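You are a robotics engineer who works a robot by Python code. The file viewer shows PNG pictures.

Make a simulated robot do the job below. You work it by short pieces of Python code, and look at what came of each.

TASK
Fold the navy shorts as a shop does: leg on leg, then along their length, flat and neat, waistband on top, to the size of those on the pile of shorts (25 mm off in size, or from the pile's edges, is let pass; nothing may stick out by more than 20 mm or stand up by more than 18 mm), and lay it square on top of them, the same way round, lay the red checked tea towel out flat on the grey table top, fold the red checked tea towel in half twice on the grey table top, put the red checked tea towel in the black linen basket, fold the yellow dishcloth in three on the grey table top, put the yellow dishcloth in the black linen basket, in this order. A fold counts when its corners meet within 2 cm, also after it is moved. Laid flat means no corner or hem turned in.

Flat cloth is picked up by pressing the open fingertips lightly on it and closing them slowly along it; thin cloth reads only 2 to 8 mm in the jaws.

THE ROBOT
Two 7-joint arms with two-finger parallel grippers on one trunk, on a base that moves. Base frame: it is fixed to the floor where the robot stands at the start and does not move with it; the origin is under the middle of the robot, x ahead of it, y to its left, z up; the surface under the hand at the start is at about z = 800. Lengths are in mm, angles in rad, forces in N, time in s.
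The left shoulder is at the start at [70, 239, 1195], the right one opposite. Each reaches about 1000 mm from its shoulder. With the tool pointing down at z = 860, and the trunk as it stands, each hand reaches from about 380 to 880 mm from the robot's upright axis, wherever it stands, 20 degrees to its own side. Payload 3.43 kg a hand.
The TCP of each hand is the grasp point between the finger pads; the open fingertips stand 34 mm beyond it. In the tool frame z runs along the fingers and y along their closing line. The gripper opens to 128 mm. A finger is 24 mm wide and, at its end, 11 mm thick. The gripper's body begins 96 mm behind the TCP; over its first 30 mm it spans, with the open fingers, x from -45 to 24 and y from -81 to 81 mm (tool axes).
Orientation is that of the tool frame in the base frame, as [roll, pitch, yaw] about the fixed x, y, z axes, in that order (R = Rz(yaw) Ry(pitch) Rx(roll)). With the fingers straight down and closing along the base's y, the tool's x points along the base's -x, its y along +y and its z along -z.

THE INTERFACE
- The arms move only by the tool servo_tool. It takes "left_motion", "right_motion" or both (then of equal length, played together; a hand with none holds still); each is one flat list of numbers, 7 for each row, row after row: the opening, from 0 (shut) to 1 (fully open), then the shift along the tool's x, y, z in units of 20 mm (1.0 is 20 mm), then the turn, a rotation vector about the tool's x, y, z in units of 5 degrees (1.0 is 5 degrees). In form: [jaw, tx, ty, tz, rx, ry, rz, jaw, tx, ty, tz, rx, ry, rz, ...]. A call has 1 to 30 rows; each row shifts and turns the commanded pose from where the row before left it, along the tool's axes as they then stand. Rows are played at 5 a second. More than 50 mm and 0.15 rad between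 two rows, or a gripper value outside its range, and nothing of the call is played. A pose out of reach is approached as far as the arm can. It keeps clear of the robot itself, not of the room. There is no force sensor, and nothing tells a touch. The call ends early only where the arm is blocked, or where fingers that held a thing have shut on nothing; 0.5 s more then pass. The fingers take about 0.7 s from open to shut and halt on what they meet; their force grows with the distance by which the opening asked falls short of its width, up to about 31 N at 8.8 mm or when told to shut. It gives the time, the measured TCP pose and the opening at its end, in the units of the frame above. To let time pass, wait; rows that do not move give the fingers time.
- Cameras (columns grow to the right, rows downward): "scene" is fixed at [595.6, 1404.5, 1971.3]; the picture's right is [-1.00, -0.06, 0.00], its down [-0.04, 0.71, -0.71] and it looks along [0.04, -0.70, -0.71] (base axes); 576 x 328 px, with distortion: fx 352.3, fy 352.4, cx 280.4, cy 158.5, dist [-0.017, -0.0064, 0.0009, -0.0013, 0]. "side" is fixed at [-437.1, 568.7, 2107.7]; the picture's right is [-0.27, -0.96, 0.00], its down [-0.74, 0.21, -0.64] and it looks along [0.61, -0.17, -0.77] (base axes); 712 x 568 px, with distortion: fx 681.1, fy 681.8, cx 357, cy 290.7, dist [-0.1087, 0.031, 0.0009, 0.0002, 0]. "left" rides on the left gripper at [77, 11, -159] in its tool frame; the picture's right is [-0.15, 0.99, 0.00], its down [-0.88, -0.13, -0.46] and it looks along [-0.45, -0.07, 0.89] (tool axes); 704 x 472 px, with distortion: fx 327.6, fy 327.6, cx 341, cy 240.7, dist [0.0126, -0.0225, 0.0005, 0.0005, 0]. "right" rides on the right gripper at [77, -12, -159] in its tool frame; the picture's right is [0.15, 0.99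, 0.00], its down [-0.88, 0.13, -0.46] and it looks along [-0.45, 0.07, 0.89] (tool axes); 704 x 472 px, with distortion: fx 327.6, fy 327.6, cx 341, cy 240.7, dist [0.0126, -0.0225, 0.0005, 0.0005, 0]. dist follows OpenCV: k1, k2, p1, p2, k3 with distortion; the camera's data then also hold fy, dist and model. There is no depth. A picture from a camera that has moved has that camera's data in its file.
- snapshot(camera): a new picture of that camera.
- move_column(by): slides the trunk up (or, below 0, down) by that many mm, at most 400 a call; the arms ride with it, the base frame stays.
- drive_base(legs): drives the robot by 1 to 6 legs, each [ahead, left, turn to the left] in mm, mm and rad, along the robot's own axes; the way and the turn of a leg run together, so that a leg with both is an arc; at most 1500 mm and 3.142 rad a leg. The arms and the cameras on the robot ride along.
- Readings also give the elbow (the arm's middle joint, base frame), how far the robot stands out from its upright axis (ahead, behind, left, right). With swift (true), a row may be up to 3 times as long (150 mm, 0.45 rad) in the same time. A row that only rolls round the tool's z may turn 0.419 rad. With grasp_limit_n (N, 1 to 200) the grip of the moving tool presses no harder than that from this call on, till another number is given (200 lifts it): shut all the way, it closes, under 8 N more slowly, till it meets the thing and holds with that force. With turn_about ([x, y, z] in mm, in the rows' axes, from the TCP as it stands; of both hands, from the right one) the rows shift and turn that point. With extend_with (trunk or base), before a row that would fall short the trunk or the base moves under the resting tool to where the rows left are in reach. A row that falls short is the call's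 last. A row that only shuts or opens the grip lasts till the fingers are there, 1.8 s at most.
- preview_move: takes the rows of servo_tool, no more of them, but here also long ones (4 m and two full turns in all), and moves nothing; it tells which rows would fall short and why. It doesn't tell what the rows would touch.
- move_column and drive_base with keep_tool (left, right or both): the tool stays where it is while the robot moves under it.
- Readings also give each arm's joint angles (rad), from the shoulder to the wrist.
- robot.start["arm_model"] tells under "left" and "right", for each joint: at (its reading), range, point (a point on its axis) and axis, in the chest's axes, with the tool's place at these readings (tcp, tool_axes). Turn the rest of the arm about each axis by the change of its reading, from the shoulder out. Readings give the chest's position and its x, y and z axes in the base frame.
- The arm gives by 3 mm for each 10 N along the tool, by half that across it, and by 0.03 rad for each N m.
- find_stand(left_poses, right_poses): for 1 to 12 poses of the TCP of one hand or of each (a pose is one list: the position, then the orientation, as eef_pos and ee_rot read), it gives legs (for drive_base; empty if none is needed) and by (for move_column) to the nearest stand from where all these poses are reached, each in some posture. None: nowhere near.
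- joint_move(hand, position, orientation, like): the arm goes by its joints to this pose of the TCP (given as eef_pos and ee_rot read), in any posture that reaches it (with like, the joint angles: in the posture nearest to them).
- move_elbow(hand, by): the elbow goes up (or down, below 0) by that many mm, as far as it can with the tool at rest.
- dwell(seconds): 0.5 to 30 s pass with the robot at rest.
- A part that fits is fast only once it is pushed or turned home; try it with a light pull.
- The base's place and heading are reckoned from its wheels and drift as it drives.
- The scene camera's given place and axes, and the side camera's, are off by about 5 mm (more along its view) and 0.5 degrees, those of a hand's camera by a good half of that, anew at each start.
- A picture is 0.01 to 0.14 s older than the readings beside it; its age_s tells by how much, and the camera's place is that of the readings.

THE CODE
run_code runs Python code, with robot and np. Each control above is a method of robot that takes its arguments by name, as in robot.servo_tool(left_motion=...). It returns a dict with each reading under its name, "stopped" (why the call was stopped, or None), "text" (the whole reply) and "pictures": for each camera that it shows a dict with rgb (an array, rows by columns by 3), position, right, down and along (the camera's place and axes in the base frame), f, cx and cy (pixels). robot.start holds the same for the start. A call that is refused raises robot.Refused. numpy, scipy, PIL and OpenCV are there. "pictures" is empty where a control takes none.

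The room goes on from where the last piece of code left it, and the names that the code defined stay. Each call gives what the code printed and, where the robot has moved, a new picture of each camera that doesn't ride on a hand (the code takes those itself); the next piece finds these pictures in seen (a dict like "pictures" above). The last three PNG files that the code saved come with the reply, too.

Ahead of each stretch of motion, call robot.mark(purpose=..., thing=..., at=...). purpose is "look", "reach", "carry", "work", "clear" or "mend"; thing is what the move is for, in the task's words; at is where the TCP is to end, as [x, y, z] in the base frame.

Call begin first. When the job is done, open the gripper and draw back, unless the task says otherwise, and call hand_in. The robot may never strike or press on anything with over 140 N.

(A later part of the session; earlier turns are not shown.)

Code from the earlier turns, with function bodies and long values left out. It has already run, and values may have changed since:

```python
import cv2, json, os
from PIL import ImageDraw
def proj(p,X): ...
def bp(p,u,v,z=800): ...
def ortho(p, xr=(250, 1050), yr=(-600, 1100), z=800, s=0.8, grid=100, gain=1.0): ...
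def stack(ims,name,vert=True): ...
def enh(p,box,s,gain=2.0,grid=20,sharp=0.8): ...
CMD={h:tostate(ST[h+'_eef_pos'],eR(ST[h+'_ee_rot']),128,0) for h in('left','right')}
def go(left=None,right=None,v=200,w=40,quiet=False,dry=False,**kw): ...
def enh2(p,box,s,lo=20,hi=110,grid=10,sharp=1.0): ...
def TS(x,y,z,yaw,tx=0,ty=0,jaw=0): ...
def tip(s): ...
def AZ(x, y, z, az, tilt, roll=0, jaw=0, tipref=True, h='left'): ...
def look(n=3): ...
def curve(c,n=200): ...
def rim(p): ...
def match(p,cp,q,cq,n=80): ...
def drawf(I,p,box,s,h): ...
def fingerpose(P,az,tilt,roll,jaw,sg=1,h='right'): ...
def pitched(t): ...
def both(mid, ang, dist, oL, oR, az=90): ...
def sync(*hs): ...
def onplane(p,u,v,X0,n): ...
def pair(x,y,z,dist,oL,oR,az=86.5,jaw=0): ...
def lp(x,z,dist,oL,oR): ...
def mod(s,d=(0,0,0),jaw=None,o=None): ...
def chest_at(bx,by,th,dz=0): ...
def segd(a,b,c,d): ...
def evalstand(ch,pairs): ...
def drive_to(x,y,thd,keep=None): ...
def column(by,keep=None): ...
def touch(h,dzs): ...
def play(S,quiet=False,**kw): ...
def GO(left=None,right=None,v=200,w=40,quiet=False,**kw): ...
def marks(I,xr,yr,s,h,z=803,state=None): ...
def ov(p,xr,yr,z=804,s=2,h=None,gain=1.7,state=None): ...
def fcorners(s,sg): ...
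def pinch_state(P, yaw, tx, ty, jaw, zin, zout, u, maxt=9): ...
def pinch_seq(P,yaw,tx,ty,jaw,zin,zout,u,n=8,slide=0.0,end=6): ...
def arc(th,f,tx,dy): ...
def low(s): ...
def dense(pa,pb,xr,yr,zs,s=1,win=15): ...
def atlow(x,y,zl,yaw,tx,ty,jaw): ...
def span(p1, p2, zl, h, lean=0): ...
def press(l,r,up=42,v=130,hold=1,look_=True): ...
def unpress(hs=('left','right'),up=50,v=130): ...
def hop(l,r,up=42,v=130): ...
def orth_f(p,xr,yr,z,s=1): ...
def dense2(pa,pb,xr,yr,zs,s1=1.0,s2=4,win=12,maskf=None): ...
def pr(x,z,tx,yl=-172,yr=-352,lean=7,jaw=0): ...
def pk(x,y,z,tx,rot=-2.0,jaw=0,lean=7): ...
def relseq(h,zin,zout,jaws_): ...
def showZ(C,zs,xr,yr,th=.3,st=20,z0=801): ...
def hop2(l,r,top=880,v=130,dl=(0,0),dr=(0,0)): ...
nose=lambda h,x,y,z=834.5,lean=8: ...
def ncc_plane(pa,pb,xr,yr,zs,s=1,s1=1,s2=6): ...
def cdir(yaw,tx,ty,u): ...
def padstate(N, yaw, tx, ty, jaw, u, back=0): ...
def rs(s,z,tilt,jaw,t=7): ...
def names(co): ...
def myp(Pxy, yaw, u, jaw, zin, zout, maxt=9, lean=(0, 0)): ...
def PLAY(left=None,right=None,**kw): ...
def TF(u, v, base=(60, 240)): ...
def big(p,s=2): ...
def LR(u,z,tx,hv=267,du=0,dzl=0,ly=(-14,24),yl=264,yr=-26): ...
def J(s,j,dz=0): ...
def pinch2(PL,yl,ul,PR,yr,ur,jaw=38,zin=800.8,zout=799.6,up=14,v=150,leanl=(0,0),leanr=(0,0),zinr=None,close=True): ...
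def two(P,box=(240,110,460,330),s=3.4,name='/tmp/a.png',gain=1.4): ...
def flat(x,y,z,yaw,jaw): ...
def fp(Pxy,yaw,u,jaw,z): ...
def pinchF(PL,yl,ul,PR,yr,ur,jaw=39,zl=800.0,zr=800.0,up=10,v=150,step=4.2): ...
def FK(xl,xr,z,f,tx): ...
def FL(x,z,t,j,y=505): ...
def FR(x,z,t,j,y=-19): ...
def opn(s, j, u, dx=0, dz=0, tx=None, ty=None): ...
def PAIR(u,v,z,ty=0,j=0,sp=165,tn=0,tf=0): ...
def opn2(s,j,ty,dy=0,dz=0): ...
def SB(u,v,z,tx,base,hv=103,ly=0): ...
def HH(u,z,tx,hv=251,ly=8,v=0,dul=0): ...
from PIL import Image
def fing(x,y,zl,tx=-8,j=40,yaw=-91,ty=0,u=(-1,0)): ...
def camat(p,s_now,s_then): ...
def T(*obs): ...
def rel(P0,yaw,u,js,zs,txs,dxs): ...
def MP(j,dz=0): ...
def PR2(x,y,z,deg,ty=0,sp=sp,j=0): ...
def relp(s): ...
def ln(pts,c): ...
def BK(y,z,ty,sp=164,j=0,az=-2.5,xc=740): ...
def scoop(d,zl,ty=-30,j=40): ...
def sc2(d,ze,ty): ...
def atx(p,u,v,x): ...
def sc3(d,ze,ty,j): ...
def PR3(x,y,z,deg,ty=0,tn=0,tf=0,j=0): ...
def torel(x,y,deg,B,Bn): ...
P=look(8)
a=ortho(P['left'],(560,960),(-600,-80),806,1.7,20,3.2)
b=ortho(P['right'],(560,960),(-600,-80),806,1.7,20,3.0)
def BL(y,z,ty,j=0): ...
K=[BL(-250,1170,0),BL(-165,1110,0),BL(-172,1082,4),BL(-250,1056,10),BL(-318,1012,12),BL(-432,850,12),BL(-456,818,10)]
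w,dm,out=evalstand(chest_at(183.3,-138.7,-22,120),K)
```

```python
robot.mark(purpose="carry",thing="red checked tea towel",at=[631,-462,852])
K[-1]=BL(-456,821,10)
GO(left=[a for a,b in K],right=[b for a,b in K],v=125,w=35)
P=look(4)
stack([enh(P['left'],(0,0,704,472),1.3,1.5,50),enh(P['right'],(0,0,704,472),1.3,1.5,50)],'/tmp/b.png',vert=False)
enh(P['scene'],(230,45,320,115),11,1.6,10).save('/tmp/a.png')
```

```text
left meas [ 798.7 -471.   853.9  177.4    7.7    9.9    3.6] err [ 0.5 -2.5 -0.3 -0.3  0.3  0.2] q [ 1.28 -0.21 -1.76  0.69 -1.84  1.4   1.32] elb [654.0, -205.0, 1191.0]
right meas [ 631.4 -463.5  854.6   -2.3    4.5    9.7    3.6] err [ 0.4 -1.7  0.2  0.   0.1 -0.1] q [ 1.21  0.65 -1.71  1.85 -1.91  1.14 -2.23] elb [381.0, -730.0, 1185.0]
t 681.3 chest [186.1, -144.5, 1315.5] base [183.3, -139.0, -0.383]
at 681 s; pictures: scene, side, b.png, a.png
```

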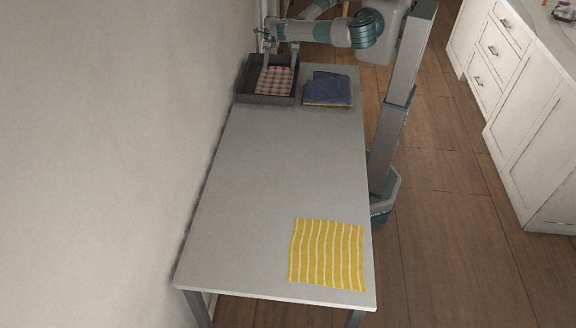

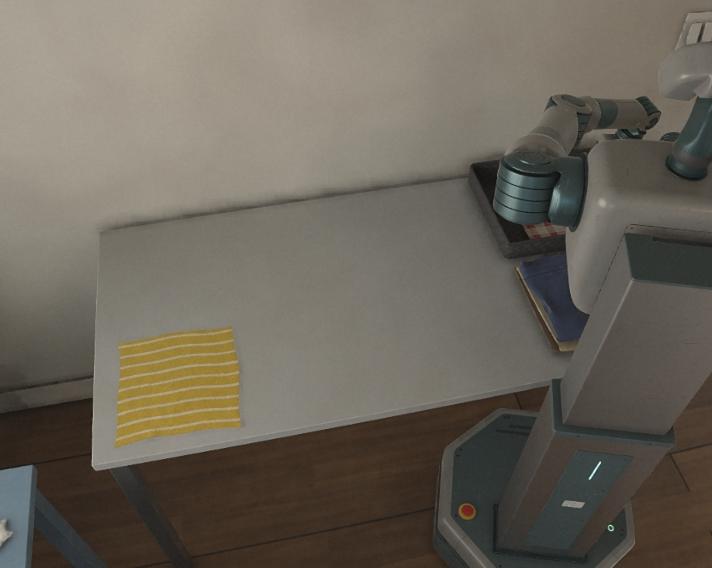

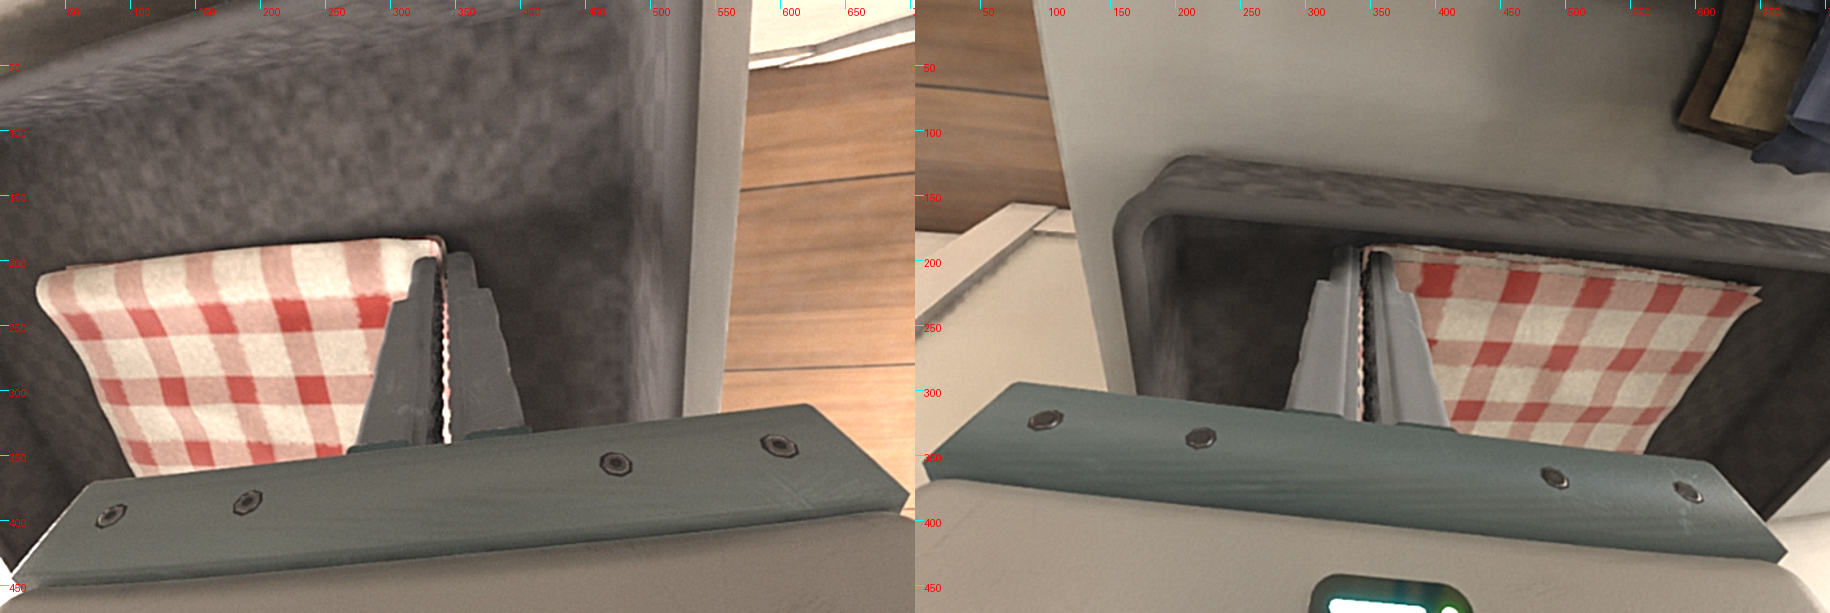

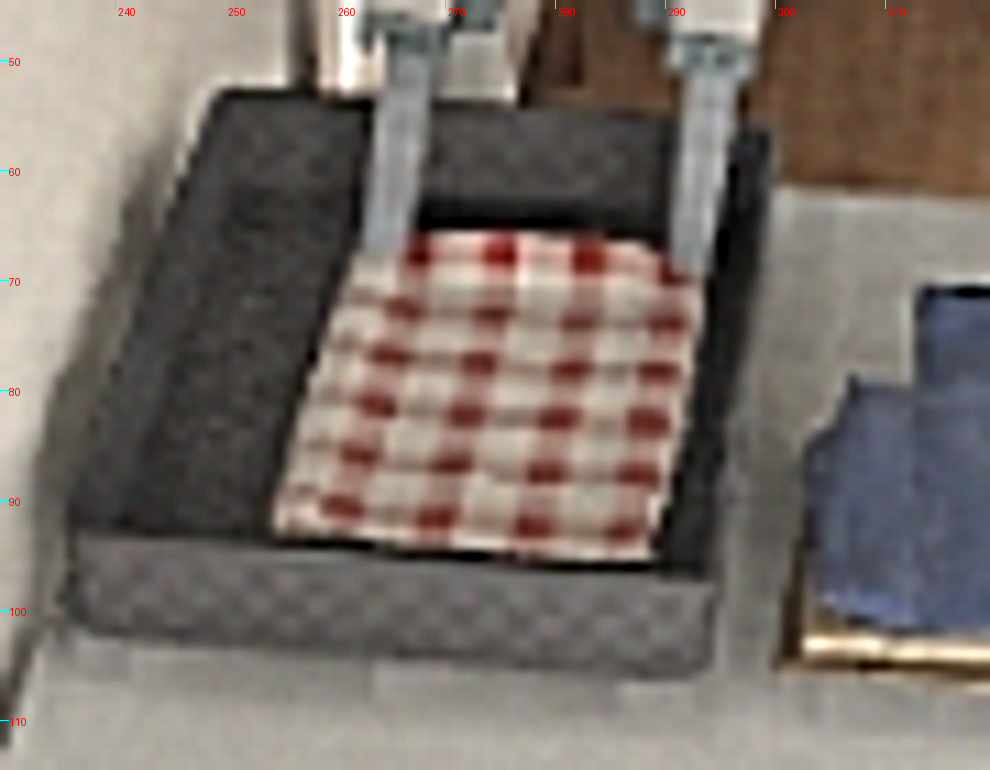

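```python
P=look(8); PH=P
stack([enh(P['right'],(580,195,670,255),11,1.6,10),enh(P['left'],(15,190,105,250),11,1.5,10)],'/tmp/a.png',vert=False)
stack([ortho(P['right'],(600,670),(-480,-170),812,5,10,1.5),ortho(P['left'],(770,850),(-480,-170),812,5,10,1.5)],'/tmp/b.png')
```

```text
at 681 s; pictures: a.png, b.png
```

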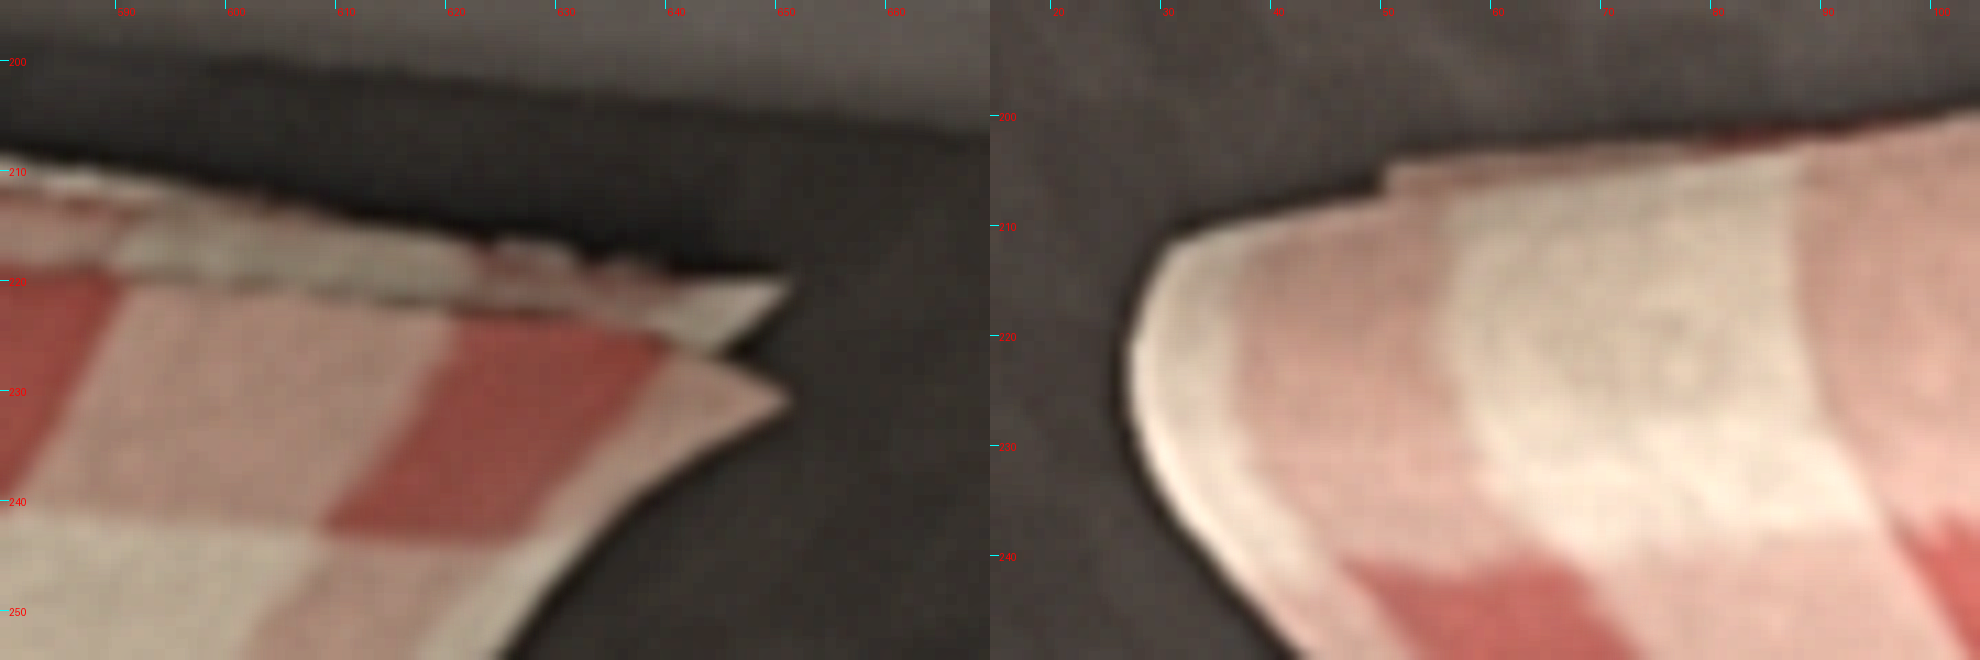

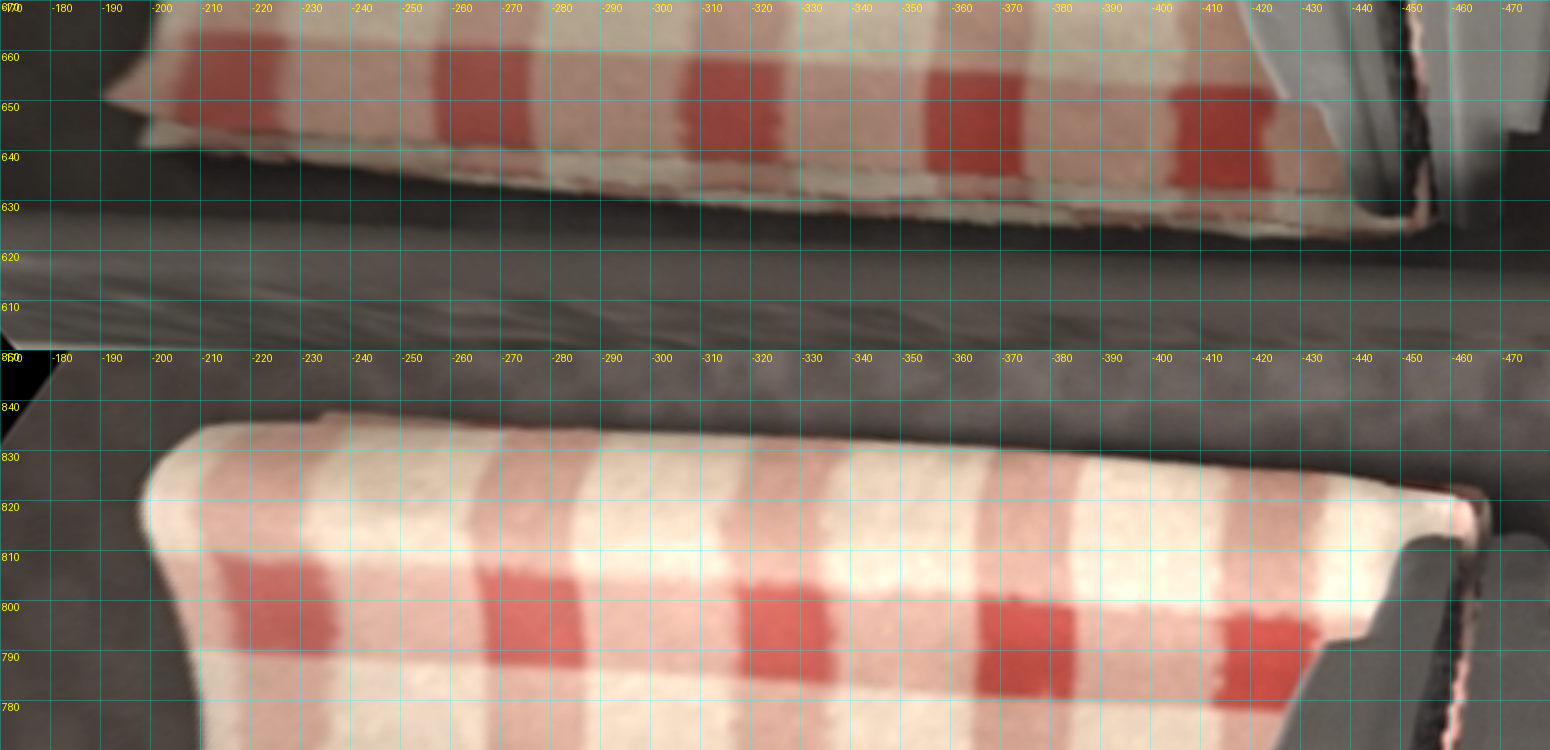

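```python
P=look(12)
p=P['right']
print(p['position'],P['left']['position'])
def strip(p,x0,slope,yr,z,h=22,sx=12,sy=6,gain=2.0):
    ys=np.arange(yr[1],yr[0],-1/sy); ds=np.arange(h,-6,-1/sx)
    D_,Y=np.meshgrid(ds,ys,indexing='ij'); X=x0+(Y-yr[0])*slope+D_
    uv=proj(p,np.stack([X,Y,np.full_like(X,z)],-1)).astype(np.float32)
    im=cv2.remap(p['rgb'].astype(np.float32),uv[...,0],uv[...,1],cv2.INTER_CUBIC)
    I=Image.fromarray(np.clip(im*gain,0,255).astype(np.uint8)); D=ImageDraw.Draw(I)
    for y in range(int(np.ceil(yr[0]/10))*10,yr[1]+1,10):
        c=(yr[1]-y)*sy; D.line([(c,I.height-14),(c,I.height)],fill='cyan'); D.text((c+2,I.height-14),str(y),fill='yellow')
    return I
stack([strip(p,620,0.072,(-470,-180),812),strip(P['left'],806,0.05,(-470,-180),812,gain=1.7)],'/tmp/a.png')
```

```text
[ 542.64 -498.11 1002.45] [ 855.1  -513.86 1011.99]
at 681 s; pictures: a.png
```

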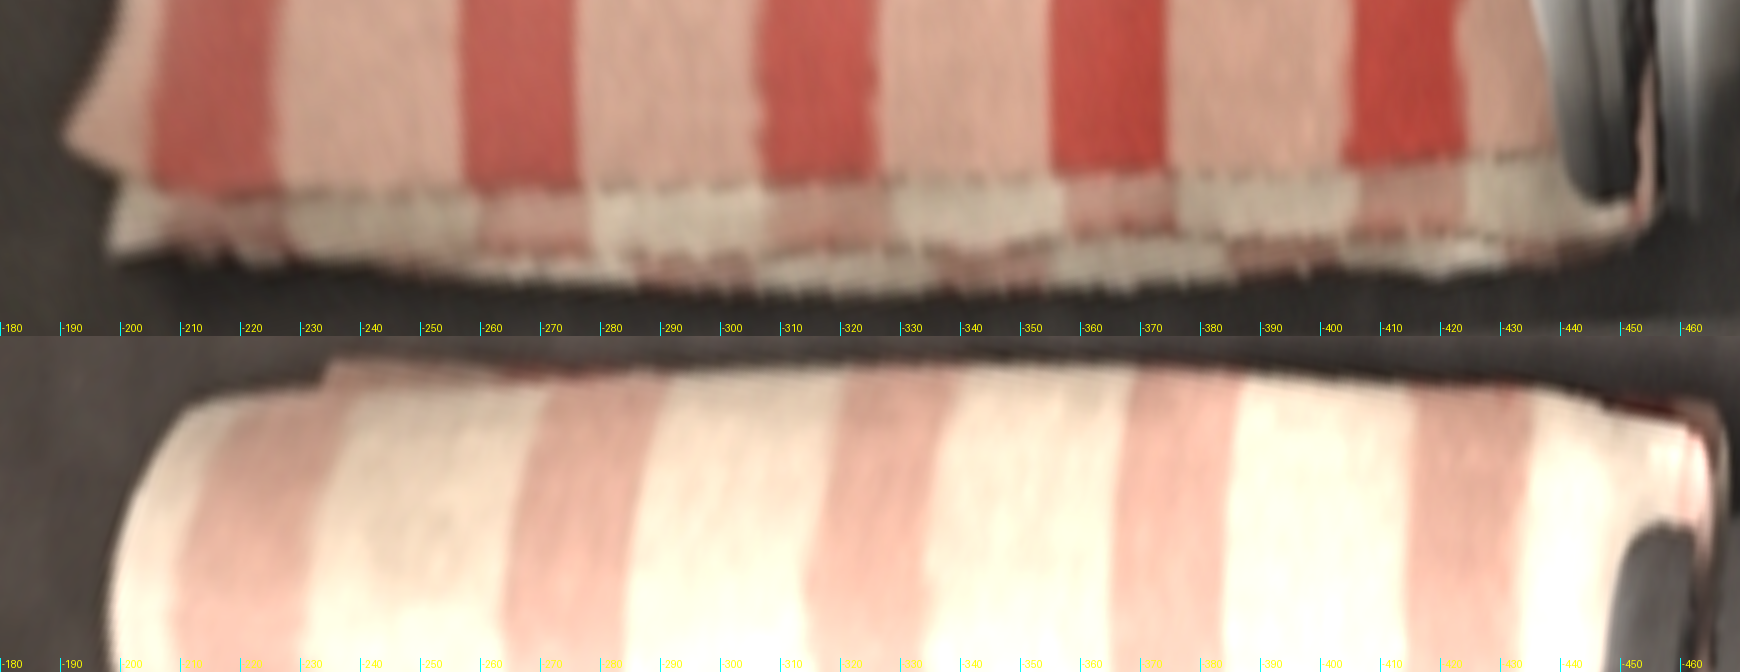

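```python
robot.mark(purpose="clear",thing="red checked tea towel",at=[600,-420,990])
um=(0,-1)
def relp(s):
    s=J(s,3); return [opn(s,j,um,0,dz) for j,dz in((3,-2),(12,-3),(22,-1),(30,6),(34,20))]
L=relp(CMD['left']); R=relp(CMD['right'])
L[0][6]=0;R[0][6]=0
print(go(left=L,right=R,dry=True)['text'])
PLAY(left=L,right=R,quiet=True)
a,b=BL(-440,900,6,36); c,d=PR3(610,-370,965,-8,0,3,5,36)
GO(left=[a,c],right=[b,d],v=170,w=40)
P=look(6); PT=P
stack([enh(P['left'],(0,0,704,472),1.3,1.4,50),enh(P['right'],(0,0,704,472),1.3,1.4,50)],'/tmp/b.png',vert=False)
stack([ortho(P['right'],(590,860),(-500,-170),812,2.6,20,1.5),ortho(P['left'],(590,860),(-500,-170),812,2.6,20,1.5)],'/tmp/a.png',vert=False)
```

```text
preview 3 rows: every row is in reach
every row is in reach
left meas [ 775.7 -394.5  997.8  171.9    4.9   -0.7   34.6] err [ 1.2 -1.4 -1.1 -0.1 -0.  -0. ] q [ 1.47  0.21 -1.63  1.48 -1.76  1.48  1.53] elb [750.0, -52.0, 1270.0]
right meas [ 609.  -371.2  998.5   -8.1    2.9   -0.1   34.2] err [ 0.8 -1.4 -0.5 -0.1 -0.   0.3] q [ 1.45  0.44 -1.66  2.1  -1.79  1.5  -1.71] elb [466.0, -681.0, 1263.0]
t 685.4 chest [186.7, -143.3, 1315.0] base [183.3, -139.0, -0.383]
at 685 s; pictures: scene, side, b.png, a.png
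```

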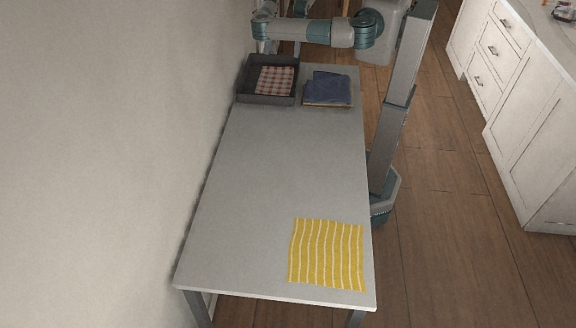

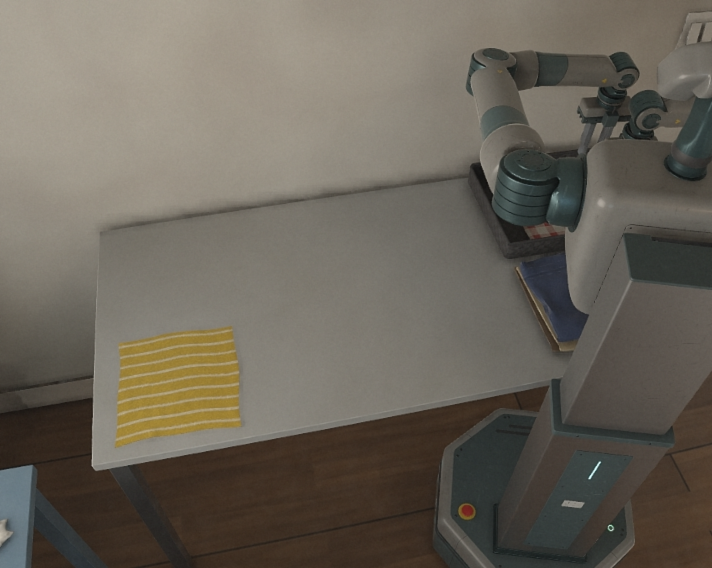

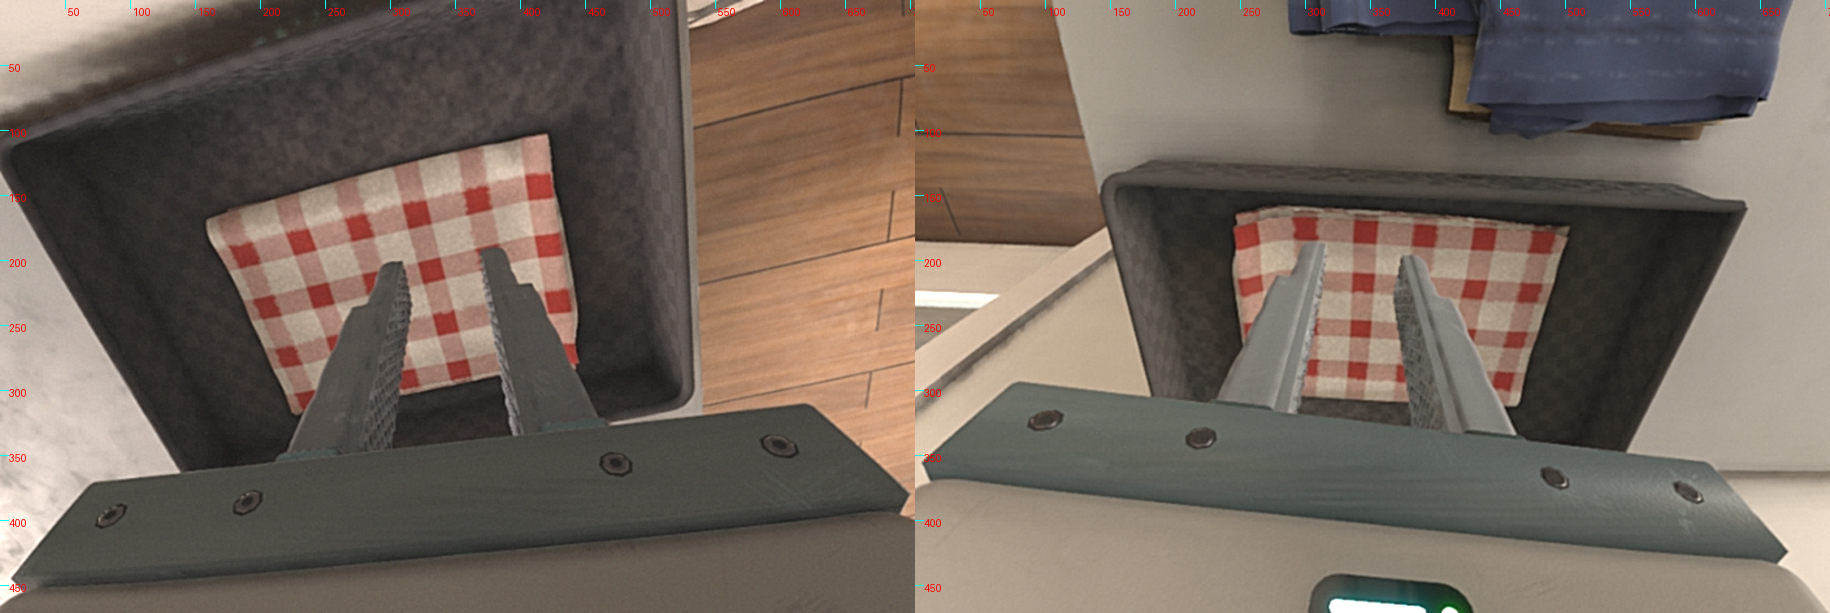

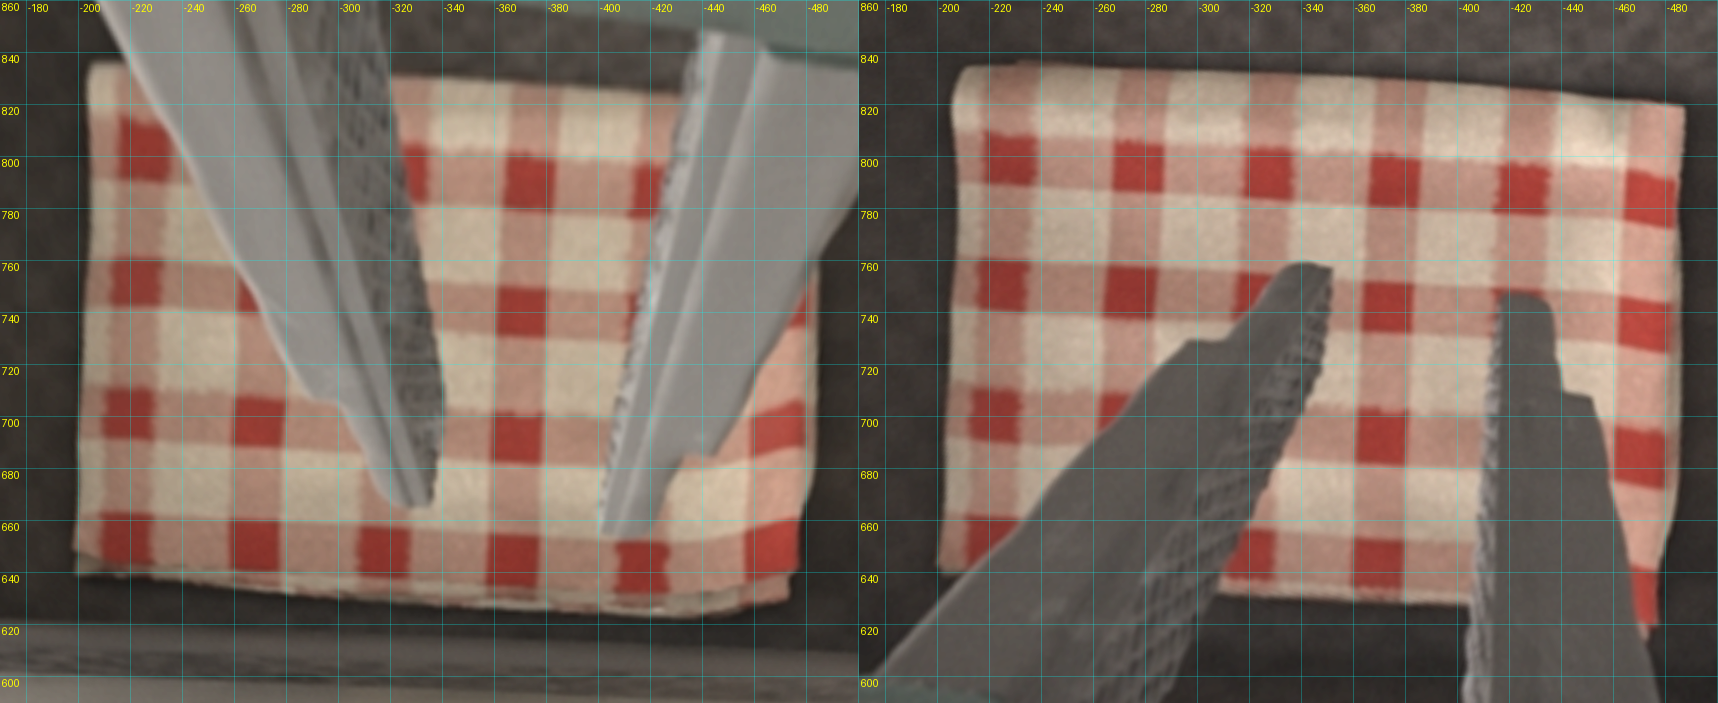

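```python
stack([enh(PT['left'],(150,150,210,190),16,1.5,5),enh(PT['right'],(465,160,525,200),16,1.7,5)],'/tmp/a.png',vert=False)
```

```text
at 685 s; pictures: a.png
```

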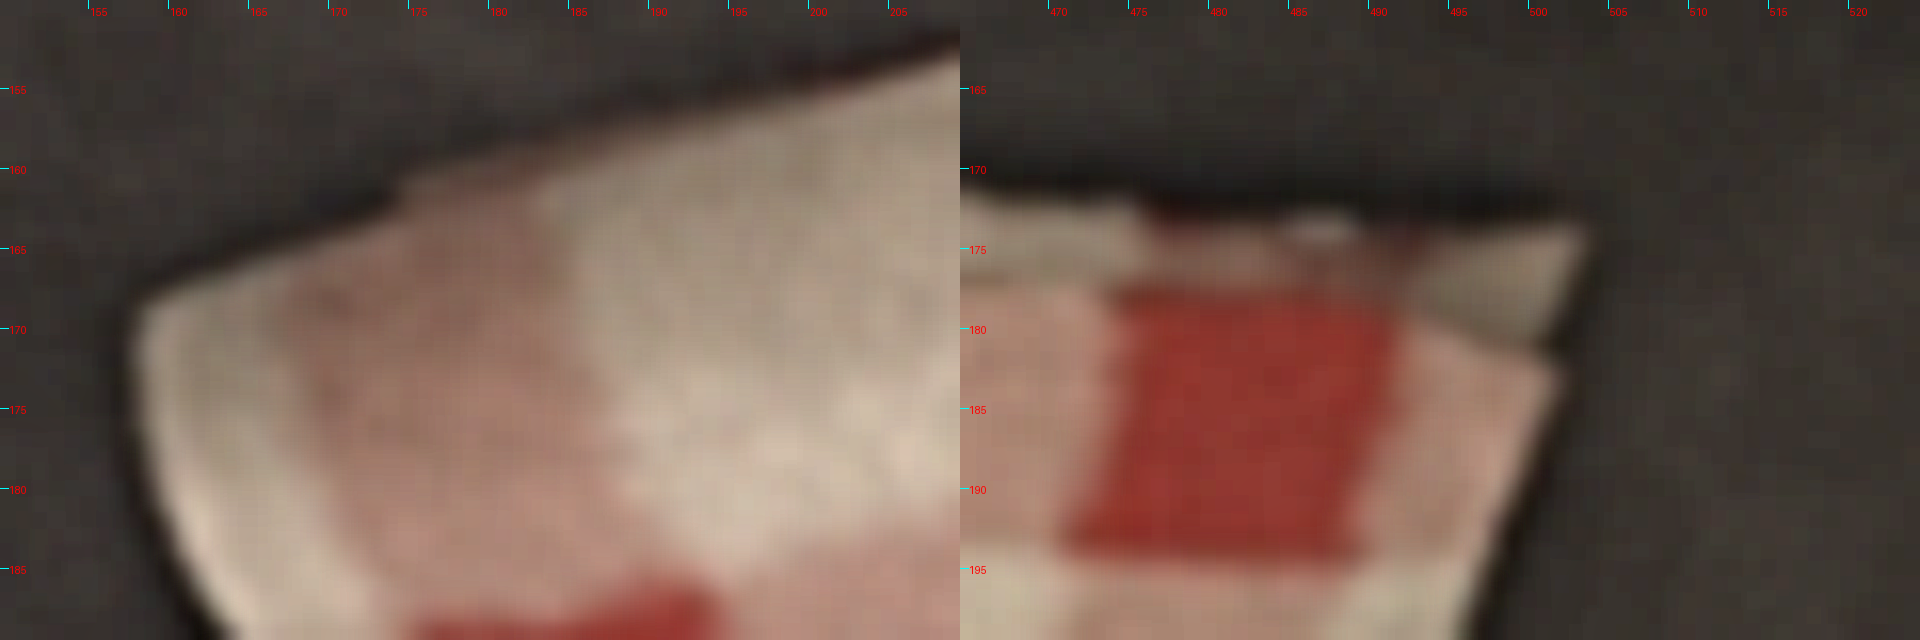

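```python
for n,c,a,b in[('far lower','left',(50.5,204.7),(174.3,160.7)),('far top','left',(31,212),(158.5,168.7)),('far top red/beige','left',(37.5,210),(167.5,166)),
 ('near top outer','right',(651.5,231),(502,182.7)),('near top inner','right',(651.5,220),(503.5,173.7)),('near lower inner','right',(632,217),(489.5,173.2)),('flat red','right',(609,242),(470.5,193.5))]:
    print(n,T((PH[c],*a),(PT[c],*b)))
```

```text
far lower (array([ 837.2, -228.5,  807.5]), [0.0, 0.0])
far top (array([ 834.6, -210.9,  811.9]), [0.1, 0.1])
far top red/beige (array([ 835. , -222.8,  814.6]), [0.6, 0.6])
near top outer (array([ 646.3, -201.4,  819.1]), [0.1, 0.1])
near top inner (array([ 639.1, -199.1,  812.7]), [0.6, 0.6])
near lower inner (array([ 640.7, -210.9,  805.9]), [0.4, 0.4])
flat red (array([ 660.6, -230.2,  814.2]), [0.0, 0.0])
at 685 s; pictures: none, as the robot has not moved
```

```python
P=look(6)
a=ortho(P['side'],(250,650),(540,980),802,2,20,1.4); b=ortho(P['scene'],(250,650),(540,980),802,2,20,1.2)
stack([a,b],'/tmp/a.png',vert=False)
print(bp(P['side'],35,467,760),bp(P['side'],35,467,800))
def DH(xl,z,tx,yl=868,hv=250,deg=-4,j=0,ly=0):
    c,s=np.cos(np.radians(deg)),np.sin(np.radians(deg))
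    return TS(xl,yl,z,90+deg,tx,-ly,j),TS(xl+hv*s,yl-hv*c,z,-90+deg,tx,ly,j)
seq=[DH(410,801,0),DH(400,1000,0),DH(490,890,10),DH(430,810,30),(TS(450,915,803,0,0,-58,30),TS(450,790,805,-94,0,0,0)),(TS(450,915,803,180,0,-58,30),None),(TS(450,880,1100,180,0,0,0),None)]
for B in[(-10,690,-3.4),(-50,700,-3.4)]:
    w,dm,out=evalstand(chest_at(*B,120),seq); print(B,round(w,1),round(dm))
    for o in out: print('  ',o)
```

```text
[ 346.02 1066.82  760.  ] [ 322.92 1052.    800.  ]
(-10, 690, -3.4) 11.3 155
   ('left', array([ 1.19,  0.78, -1.9 ,  2.18, -2.15,  1.27, -0.05]), 0)
   ('right', array([ 1.05,  0.41, -1.71,  2.06, -2.15,  1.5 ,  0.14]), 0)
   ('left', array([ 1.46,  0.86, -1.61,  2.45, -1.71,  1.54,  0.02]), 0)
   ('right', array([ 1.44,  0.39, -1.58,  2.3 , -1.7 ,  1.61,  0.34]), 0)
   ('left', array([ 1.35,  0.81, -1.81,  2.23, -2.12,  1.35, -0.07]), 0)
   ('right', array([ 1.22,  0.41, -1.64,  2.09, -2.13,  1.57,  0.14]), 0)
   ('left', array([ 1.41,  0.52, -2.48,  2.38, -2.84,  1.42,  0.72]), 3)
   ('right', array([ 0.96,  0.38, -1.88,  2.25, -2.84,  1.72,  0.38]), 0)
   ('left', array([ 1.4 ,  0.97, -2.55,  1.65, -2.8 , -0.64, -1.13]), 0)
   ('right', array([ 1.13, -0.01, -1.72,  1.6 , -2.02,  1.45,  0.11]), 0)
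   ('left', array([ 0.48,  1.12, -1.16,  1.65, -0.8 ,  0.79, -0.24]), 0)
   ('left', array([ 1.66,  0.88, -1.51,  2.3 , -1.44,  1.63,  1.49]), 0)
(-50, 700, -3.4) 0.2 155
   ('left', array([ 1.22,  0.74, -1.87,  2.07, -2.08,  1.25, -0.13]), 0)
   ('right', array([ 1.1 ,  0.42, -1.7 ,  1.96, -2.1 ,  1.45,  0.04]), 0)
   ('left', array([ 1.47,  0.82, -1.61,  2.32, -1.69,  1.54, -0.07]), 0)
   ('right', array([ 1.45,  0.43, -1.58,  2.2 , -1.69,  1.59,  0.21]), 0)
   ('left', array([ 1.37,  0.77, -1.8 ,  2.1 , -2.06,  1.32, -0.14]), 0)
   ('right', array([ 1.25,  0.43, -1.64,  1.99, -2.09,  1.51,  0.04]), 0)
   ('left', array([ 1.36,  0.61, -2.34,  2.3 , -2.84,  1.36,  0.55]), 0)
   ('right', array([ 0.93,  0.44, -1.77,  2.19, -2.82,  1.65,  0.24]), 0)
   ('left', array([ 1.41,  0.9 , -2.54,  1.55, -2.77, -0.69, -1.09]), 0)
   ('right', array([ 1.16,  0.  , -1.72,  1.51, -1.97,  1.41,  0.01]), 0)
   ('left', array([ 0.52,  1.04, -1.11,  1.55, -0.85,  0.86, -0.17]), 0)
   ('left', array([ 1.65,  0.83, -1.51,  2.17, -1.46,  1.64,  1.41]), 0)
at 685 s; pictures: a.png
```

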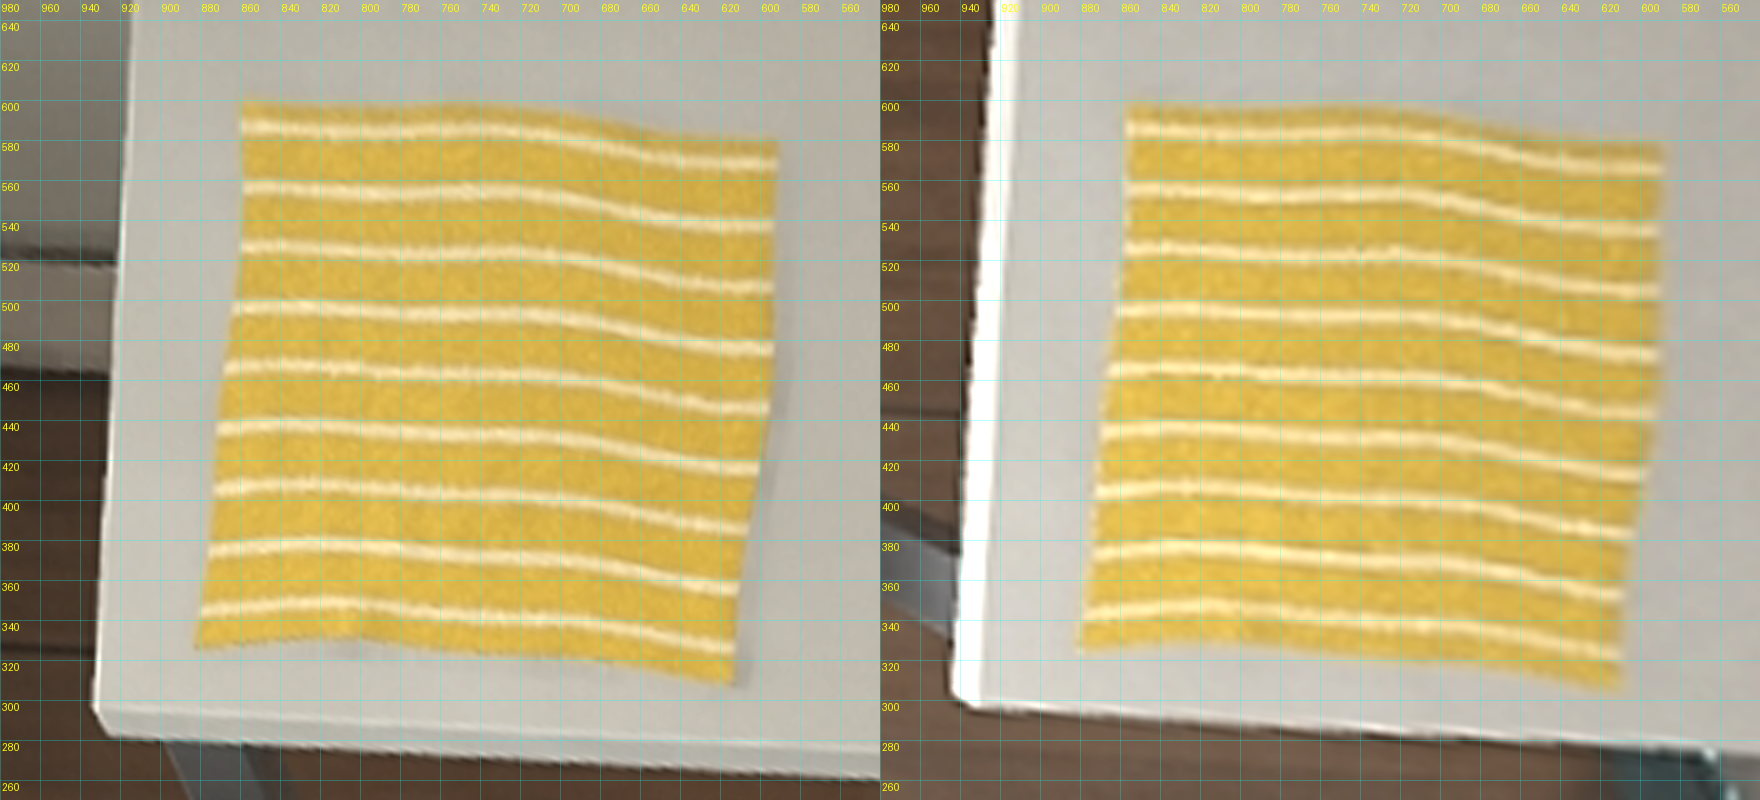

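```python
robot.mark(purpose="reach",thing="yellow dishcloth",at=[512,856,885])
drive_to(-40,700,-3.4)
print(tip(CMD['left']),tip(CMD['right']),CMD)
L=[TS(575,790,930,135,0,0,38),TS(512,862,850,86,0,0,38)]
R=[TS(470,590,930,-45,0,0,38),TS(494,600,850,-94,0,0,38)]
GO(left=L,right=R,v=190,w=60)
P=look(4)
a=ortho(P['left'],(290,630),(720,960),802,2.6,20,1.2); b=ortho(P['right'],(290,630),(540,780),802,2.6,20,1.2)
stack([a,b],'/tmp/a.png',vert=False)
stack([big(P['left'],1.3),big(P['right'],1.3)],'/tmp/b.png',vert=False)
print(P['left']['position'],P['right']['position'])
```

```text
left meas [614.9 654.5 997.4 191.9   4.9   1.   34.6] err [0. 0. 0. 0. 0. 0.] q [ 1.47  0.21 -1.63  1.48 -1.76  1.47  1.53] elb [473.0, 968.0, 1270.0]
right meas [449.8 620.5 998.5  11.9   2.8   0.9  34.2] err [0. 0. 0. 0. 0. 0.] q [ 1.45  0.44 -1.66  2.1  -1.79  1.5  -1.71] elb [422.0, 281.0, 1263.0]
t 690.2 chest [-24.6, 690.0, 1314.9] base [-26.8, 686.9, -0.042]
[617.79 655.1  963.53] [451.46 621.04 964.54] {'left': array([614.9 , 654.5 , 997.4 , 191.92,   4.88,   1.01,  36.  ]), 'right': array([449.8 , 620.5 , 998.5 ,  11.9 ,   2.79,   0.92,  36.  ])}
left meas [512.1 862.4 883.9  86.2   0.2  -0.1  37.4] err [ 0.1  0.4 -0.1  0.2  0.2 -0.1] q [ 1.36  0.69 -1.83  1.91 -1.87  1.26 -0.31] elb [398.0, 1163.0, 1234.0]
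right meas [494.5 598.7 883.9 -93.8   0.1  -0.1  37.1] err [ 0.5 -1.3 -0.1  0.2  0.1 -0.1] q [ 1.18  0.46 -1.58  1.84 -1.97  1.49 -0.14] elb [392.0, 277.0, 1162.0]
t 694.5 chest [-25.5, 692.2, 1315.7] base [-26.8, 687.0, -0.042]
[ 494.9   784.64 1038.04] [ 487.84  675.98 1041.81]
at 694 s; pictures: scene, side, a.png, b.png
```

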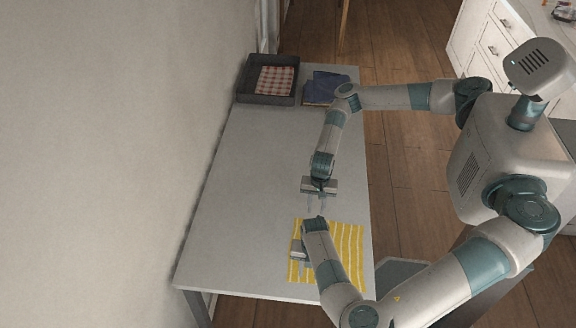

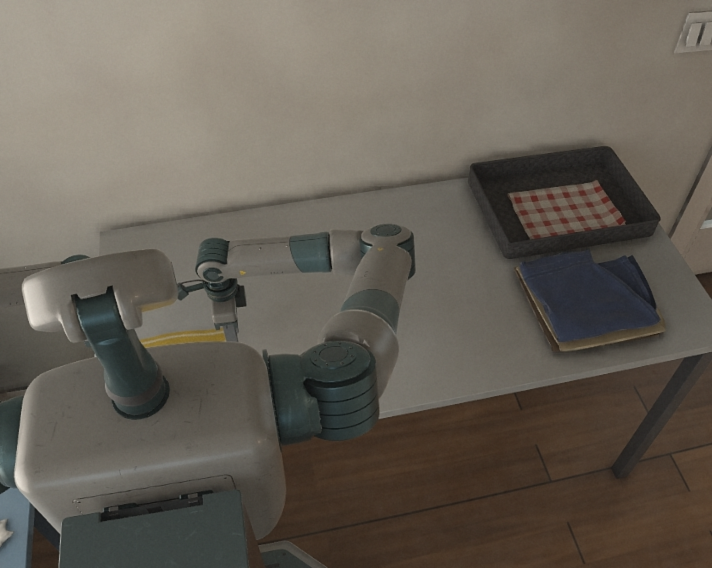

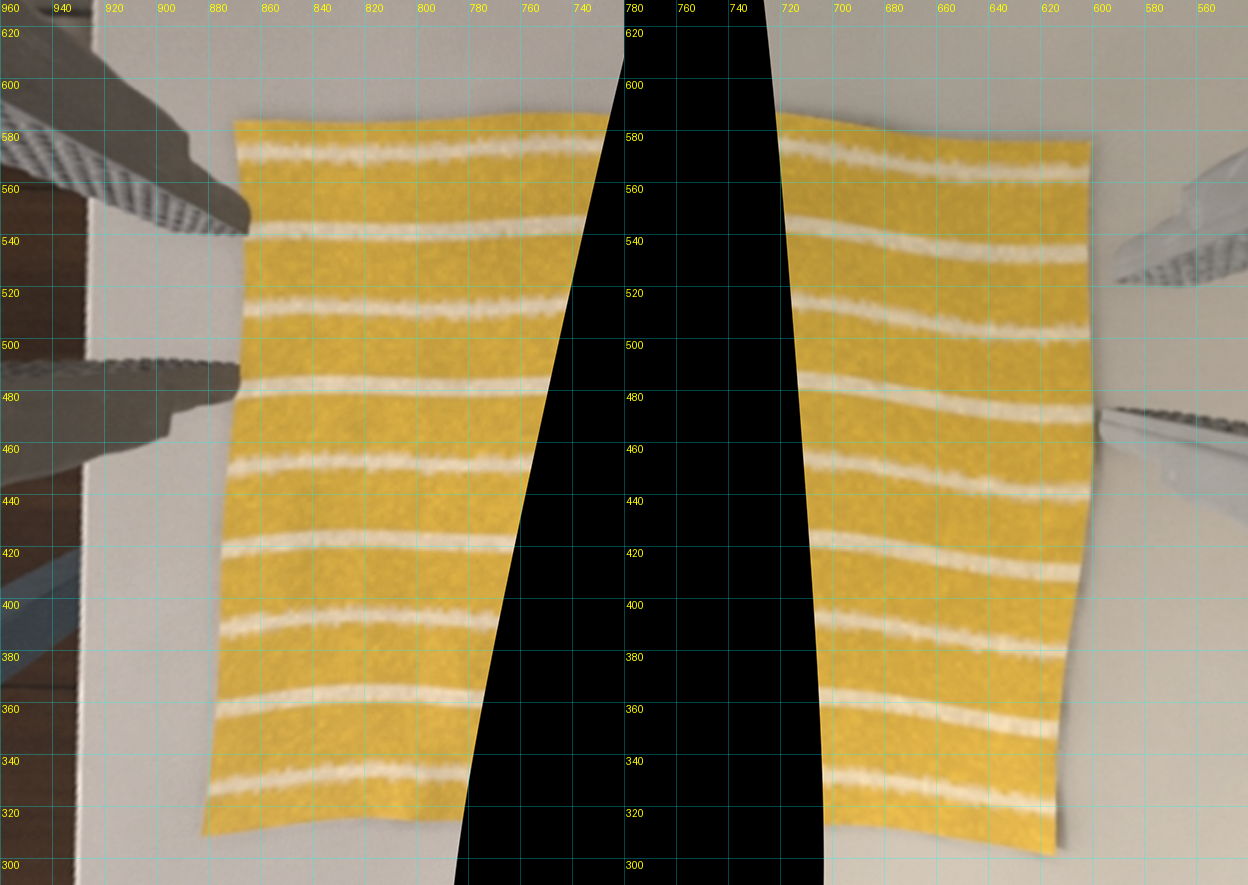

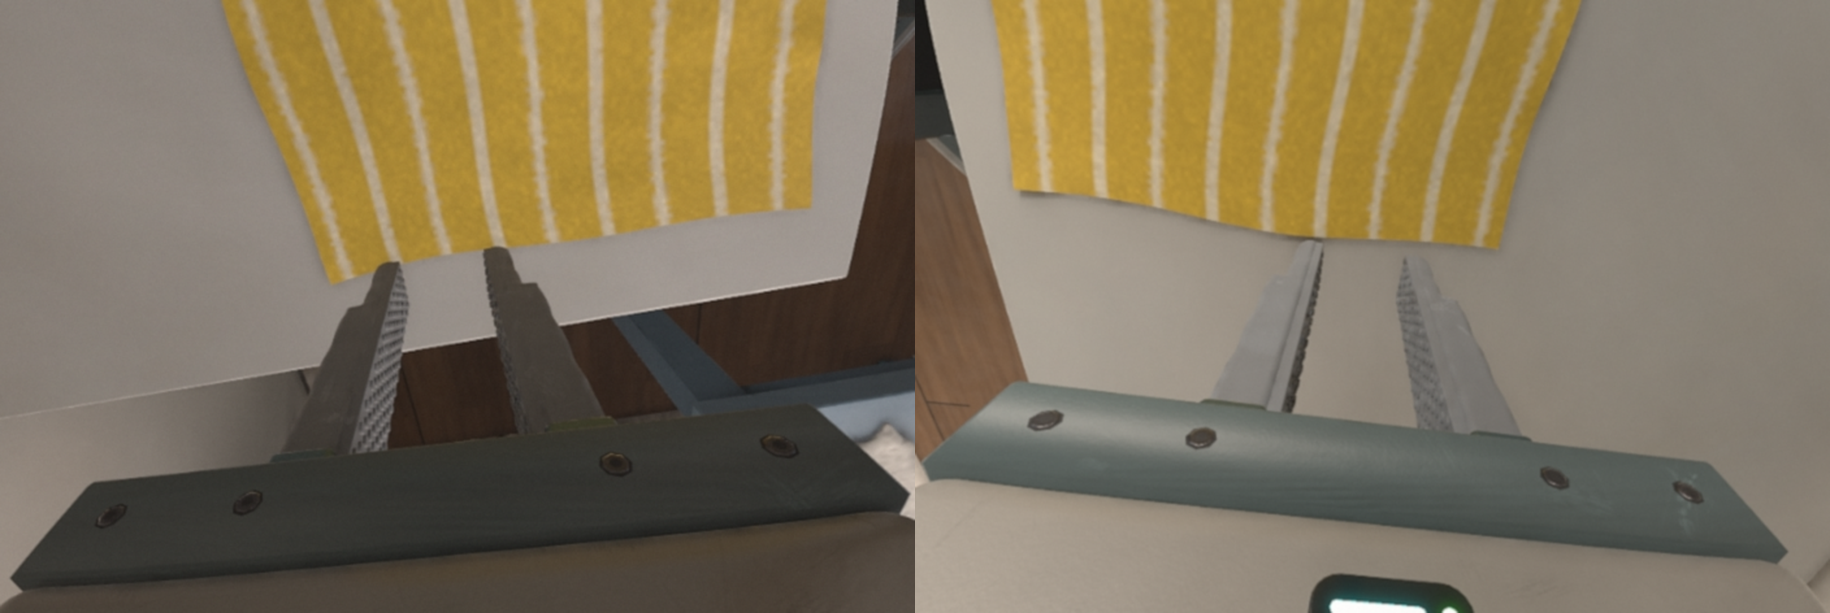

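```python
def DP(j,dz=0): return atlow(497.4,856.6,800.9+dz,88.3,0,0,j),atlow(489.6,611.5,800.9+dz,-91.7,0,0,j)
robot.mark(purpose="reach",thing="yellow dishcloth",at=[497,857,835])
a,b=DP(38,12); GO(left=[a],right=[b],v=110,quiet=True)
a,b=DP(38); GO(left=[a],right=[b],v=35)
S=[DP(j,-0.06*(k+1)) for k,j in enumerate(np.linspace(38,3,10)[1:])]+[DP(0,0.4),DP(0,0.7)]
PLAY(left=[a for a,b in S],right=[b for a,b in S])
robot.mark(purpose="work",thing="yellow dishcloth",at=[497,857,870])
S=[DP(0,z) for z in(4,12,22,32,38)]
PLAY(left=[a for a,b in S],right=[b for a,b in S])
P=look(3)
stack([big(P['left'],1.3),big(P['right'],1.3)],'/tmp/b.png',vert=False)
```

```text
left meas [497.1 856.5 836.2  88.2   0.1  -0.1  37.4] err [-0.3 -0.1  1.3 -0.1  0.1 -0.1] q [ 1.27  0.66 -1.85  1.87 -1.96  1.21 -0.25] elb [396.0, 1154.0, 1203.0]
right meas [490.3 610.1 835.9 -91.9  -0.1  -0.2  37.1] err [ 0.7 -1.4  1.  -0.2 -0.1 -0.2] q [ 1.11  0.42 -1.62  1.76 -2.03  1.43 -0.18] elb [387.0, 293.0, 1136.0]
t 696.6 chest [-26.3, 692.3, 1315.9] base [-26.9, 687.0, -0.042]
left meas [497.9 856.6 836.3  88.5   0.   -0.3   1.8] err [ 0.5  0.   0.7  0.2  0.  -0.3] q [ 1.27  0.66 -1.85  1.87 -1.96  1.21 -0.25] elb [395.0, 1155.0, 1203.0]
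right meas [489.8 610.4 836.1 -91.9  -0.1  -0.1   2.2] err [ 0.2 -1.1  0.5 -0.2 -0.1 -0.1] q [ 1.12  0.42 -1.62  1.77 -2.03  1.43 -0.18] elb [387.0, 293.0, 1136.0]
t 701.4 chest [-26.0, 692.3, 1315.7] base [-26.8, 687.0, -0.042]
left meas [497.4 856.9 872.3  88.5  -0.1  -0.3   1.8] err [ 0.   0.3 -0.6  0.2 -0.1 -0.3] q [ 1.34  0.68 -1.84  1.93 -1.9   1.25 -0.23] elb [397.0, 1161.0, 1225.0]
right meas [489.9 610.4 872.4 -91.9  -0.1  -0.2   2.2] err [ 0.3 -1.1 -0.5 -0.2 -0.1 -0.2] q [ 1.16  0.43 -1.59  1.82 -1.98  1.48 -0.16] elb [393.0, 288.0, 1154.0]
t 703.0 chest [-25.6, 692.3, 1315.7] base [-26.8, 687.0, -0.042]
at 703 s; pictures: scene, side, b.png
```

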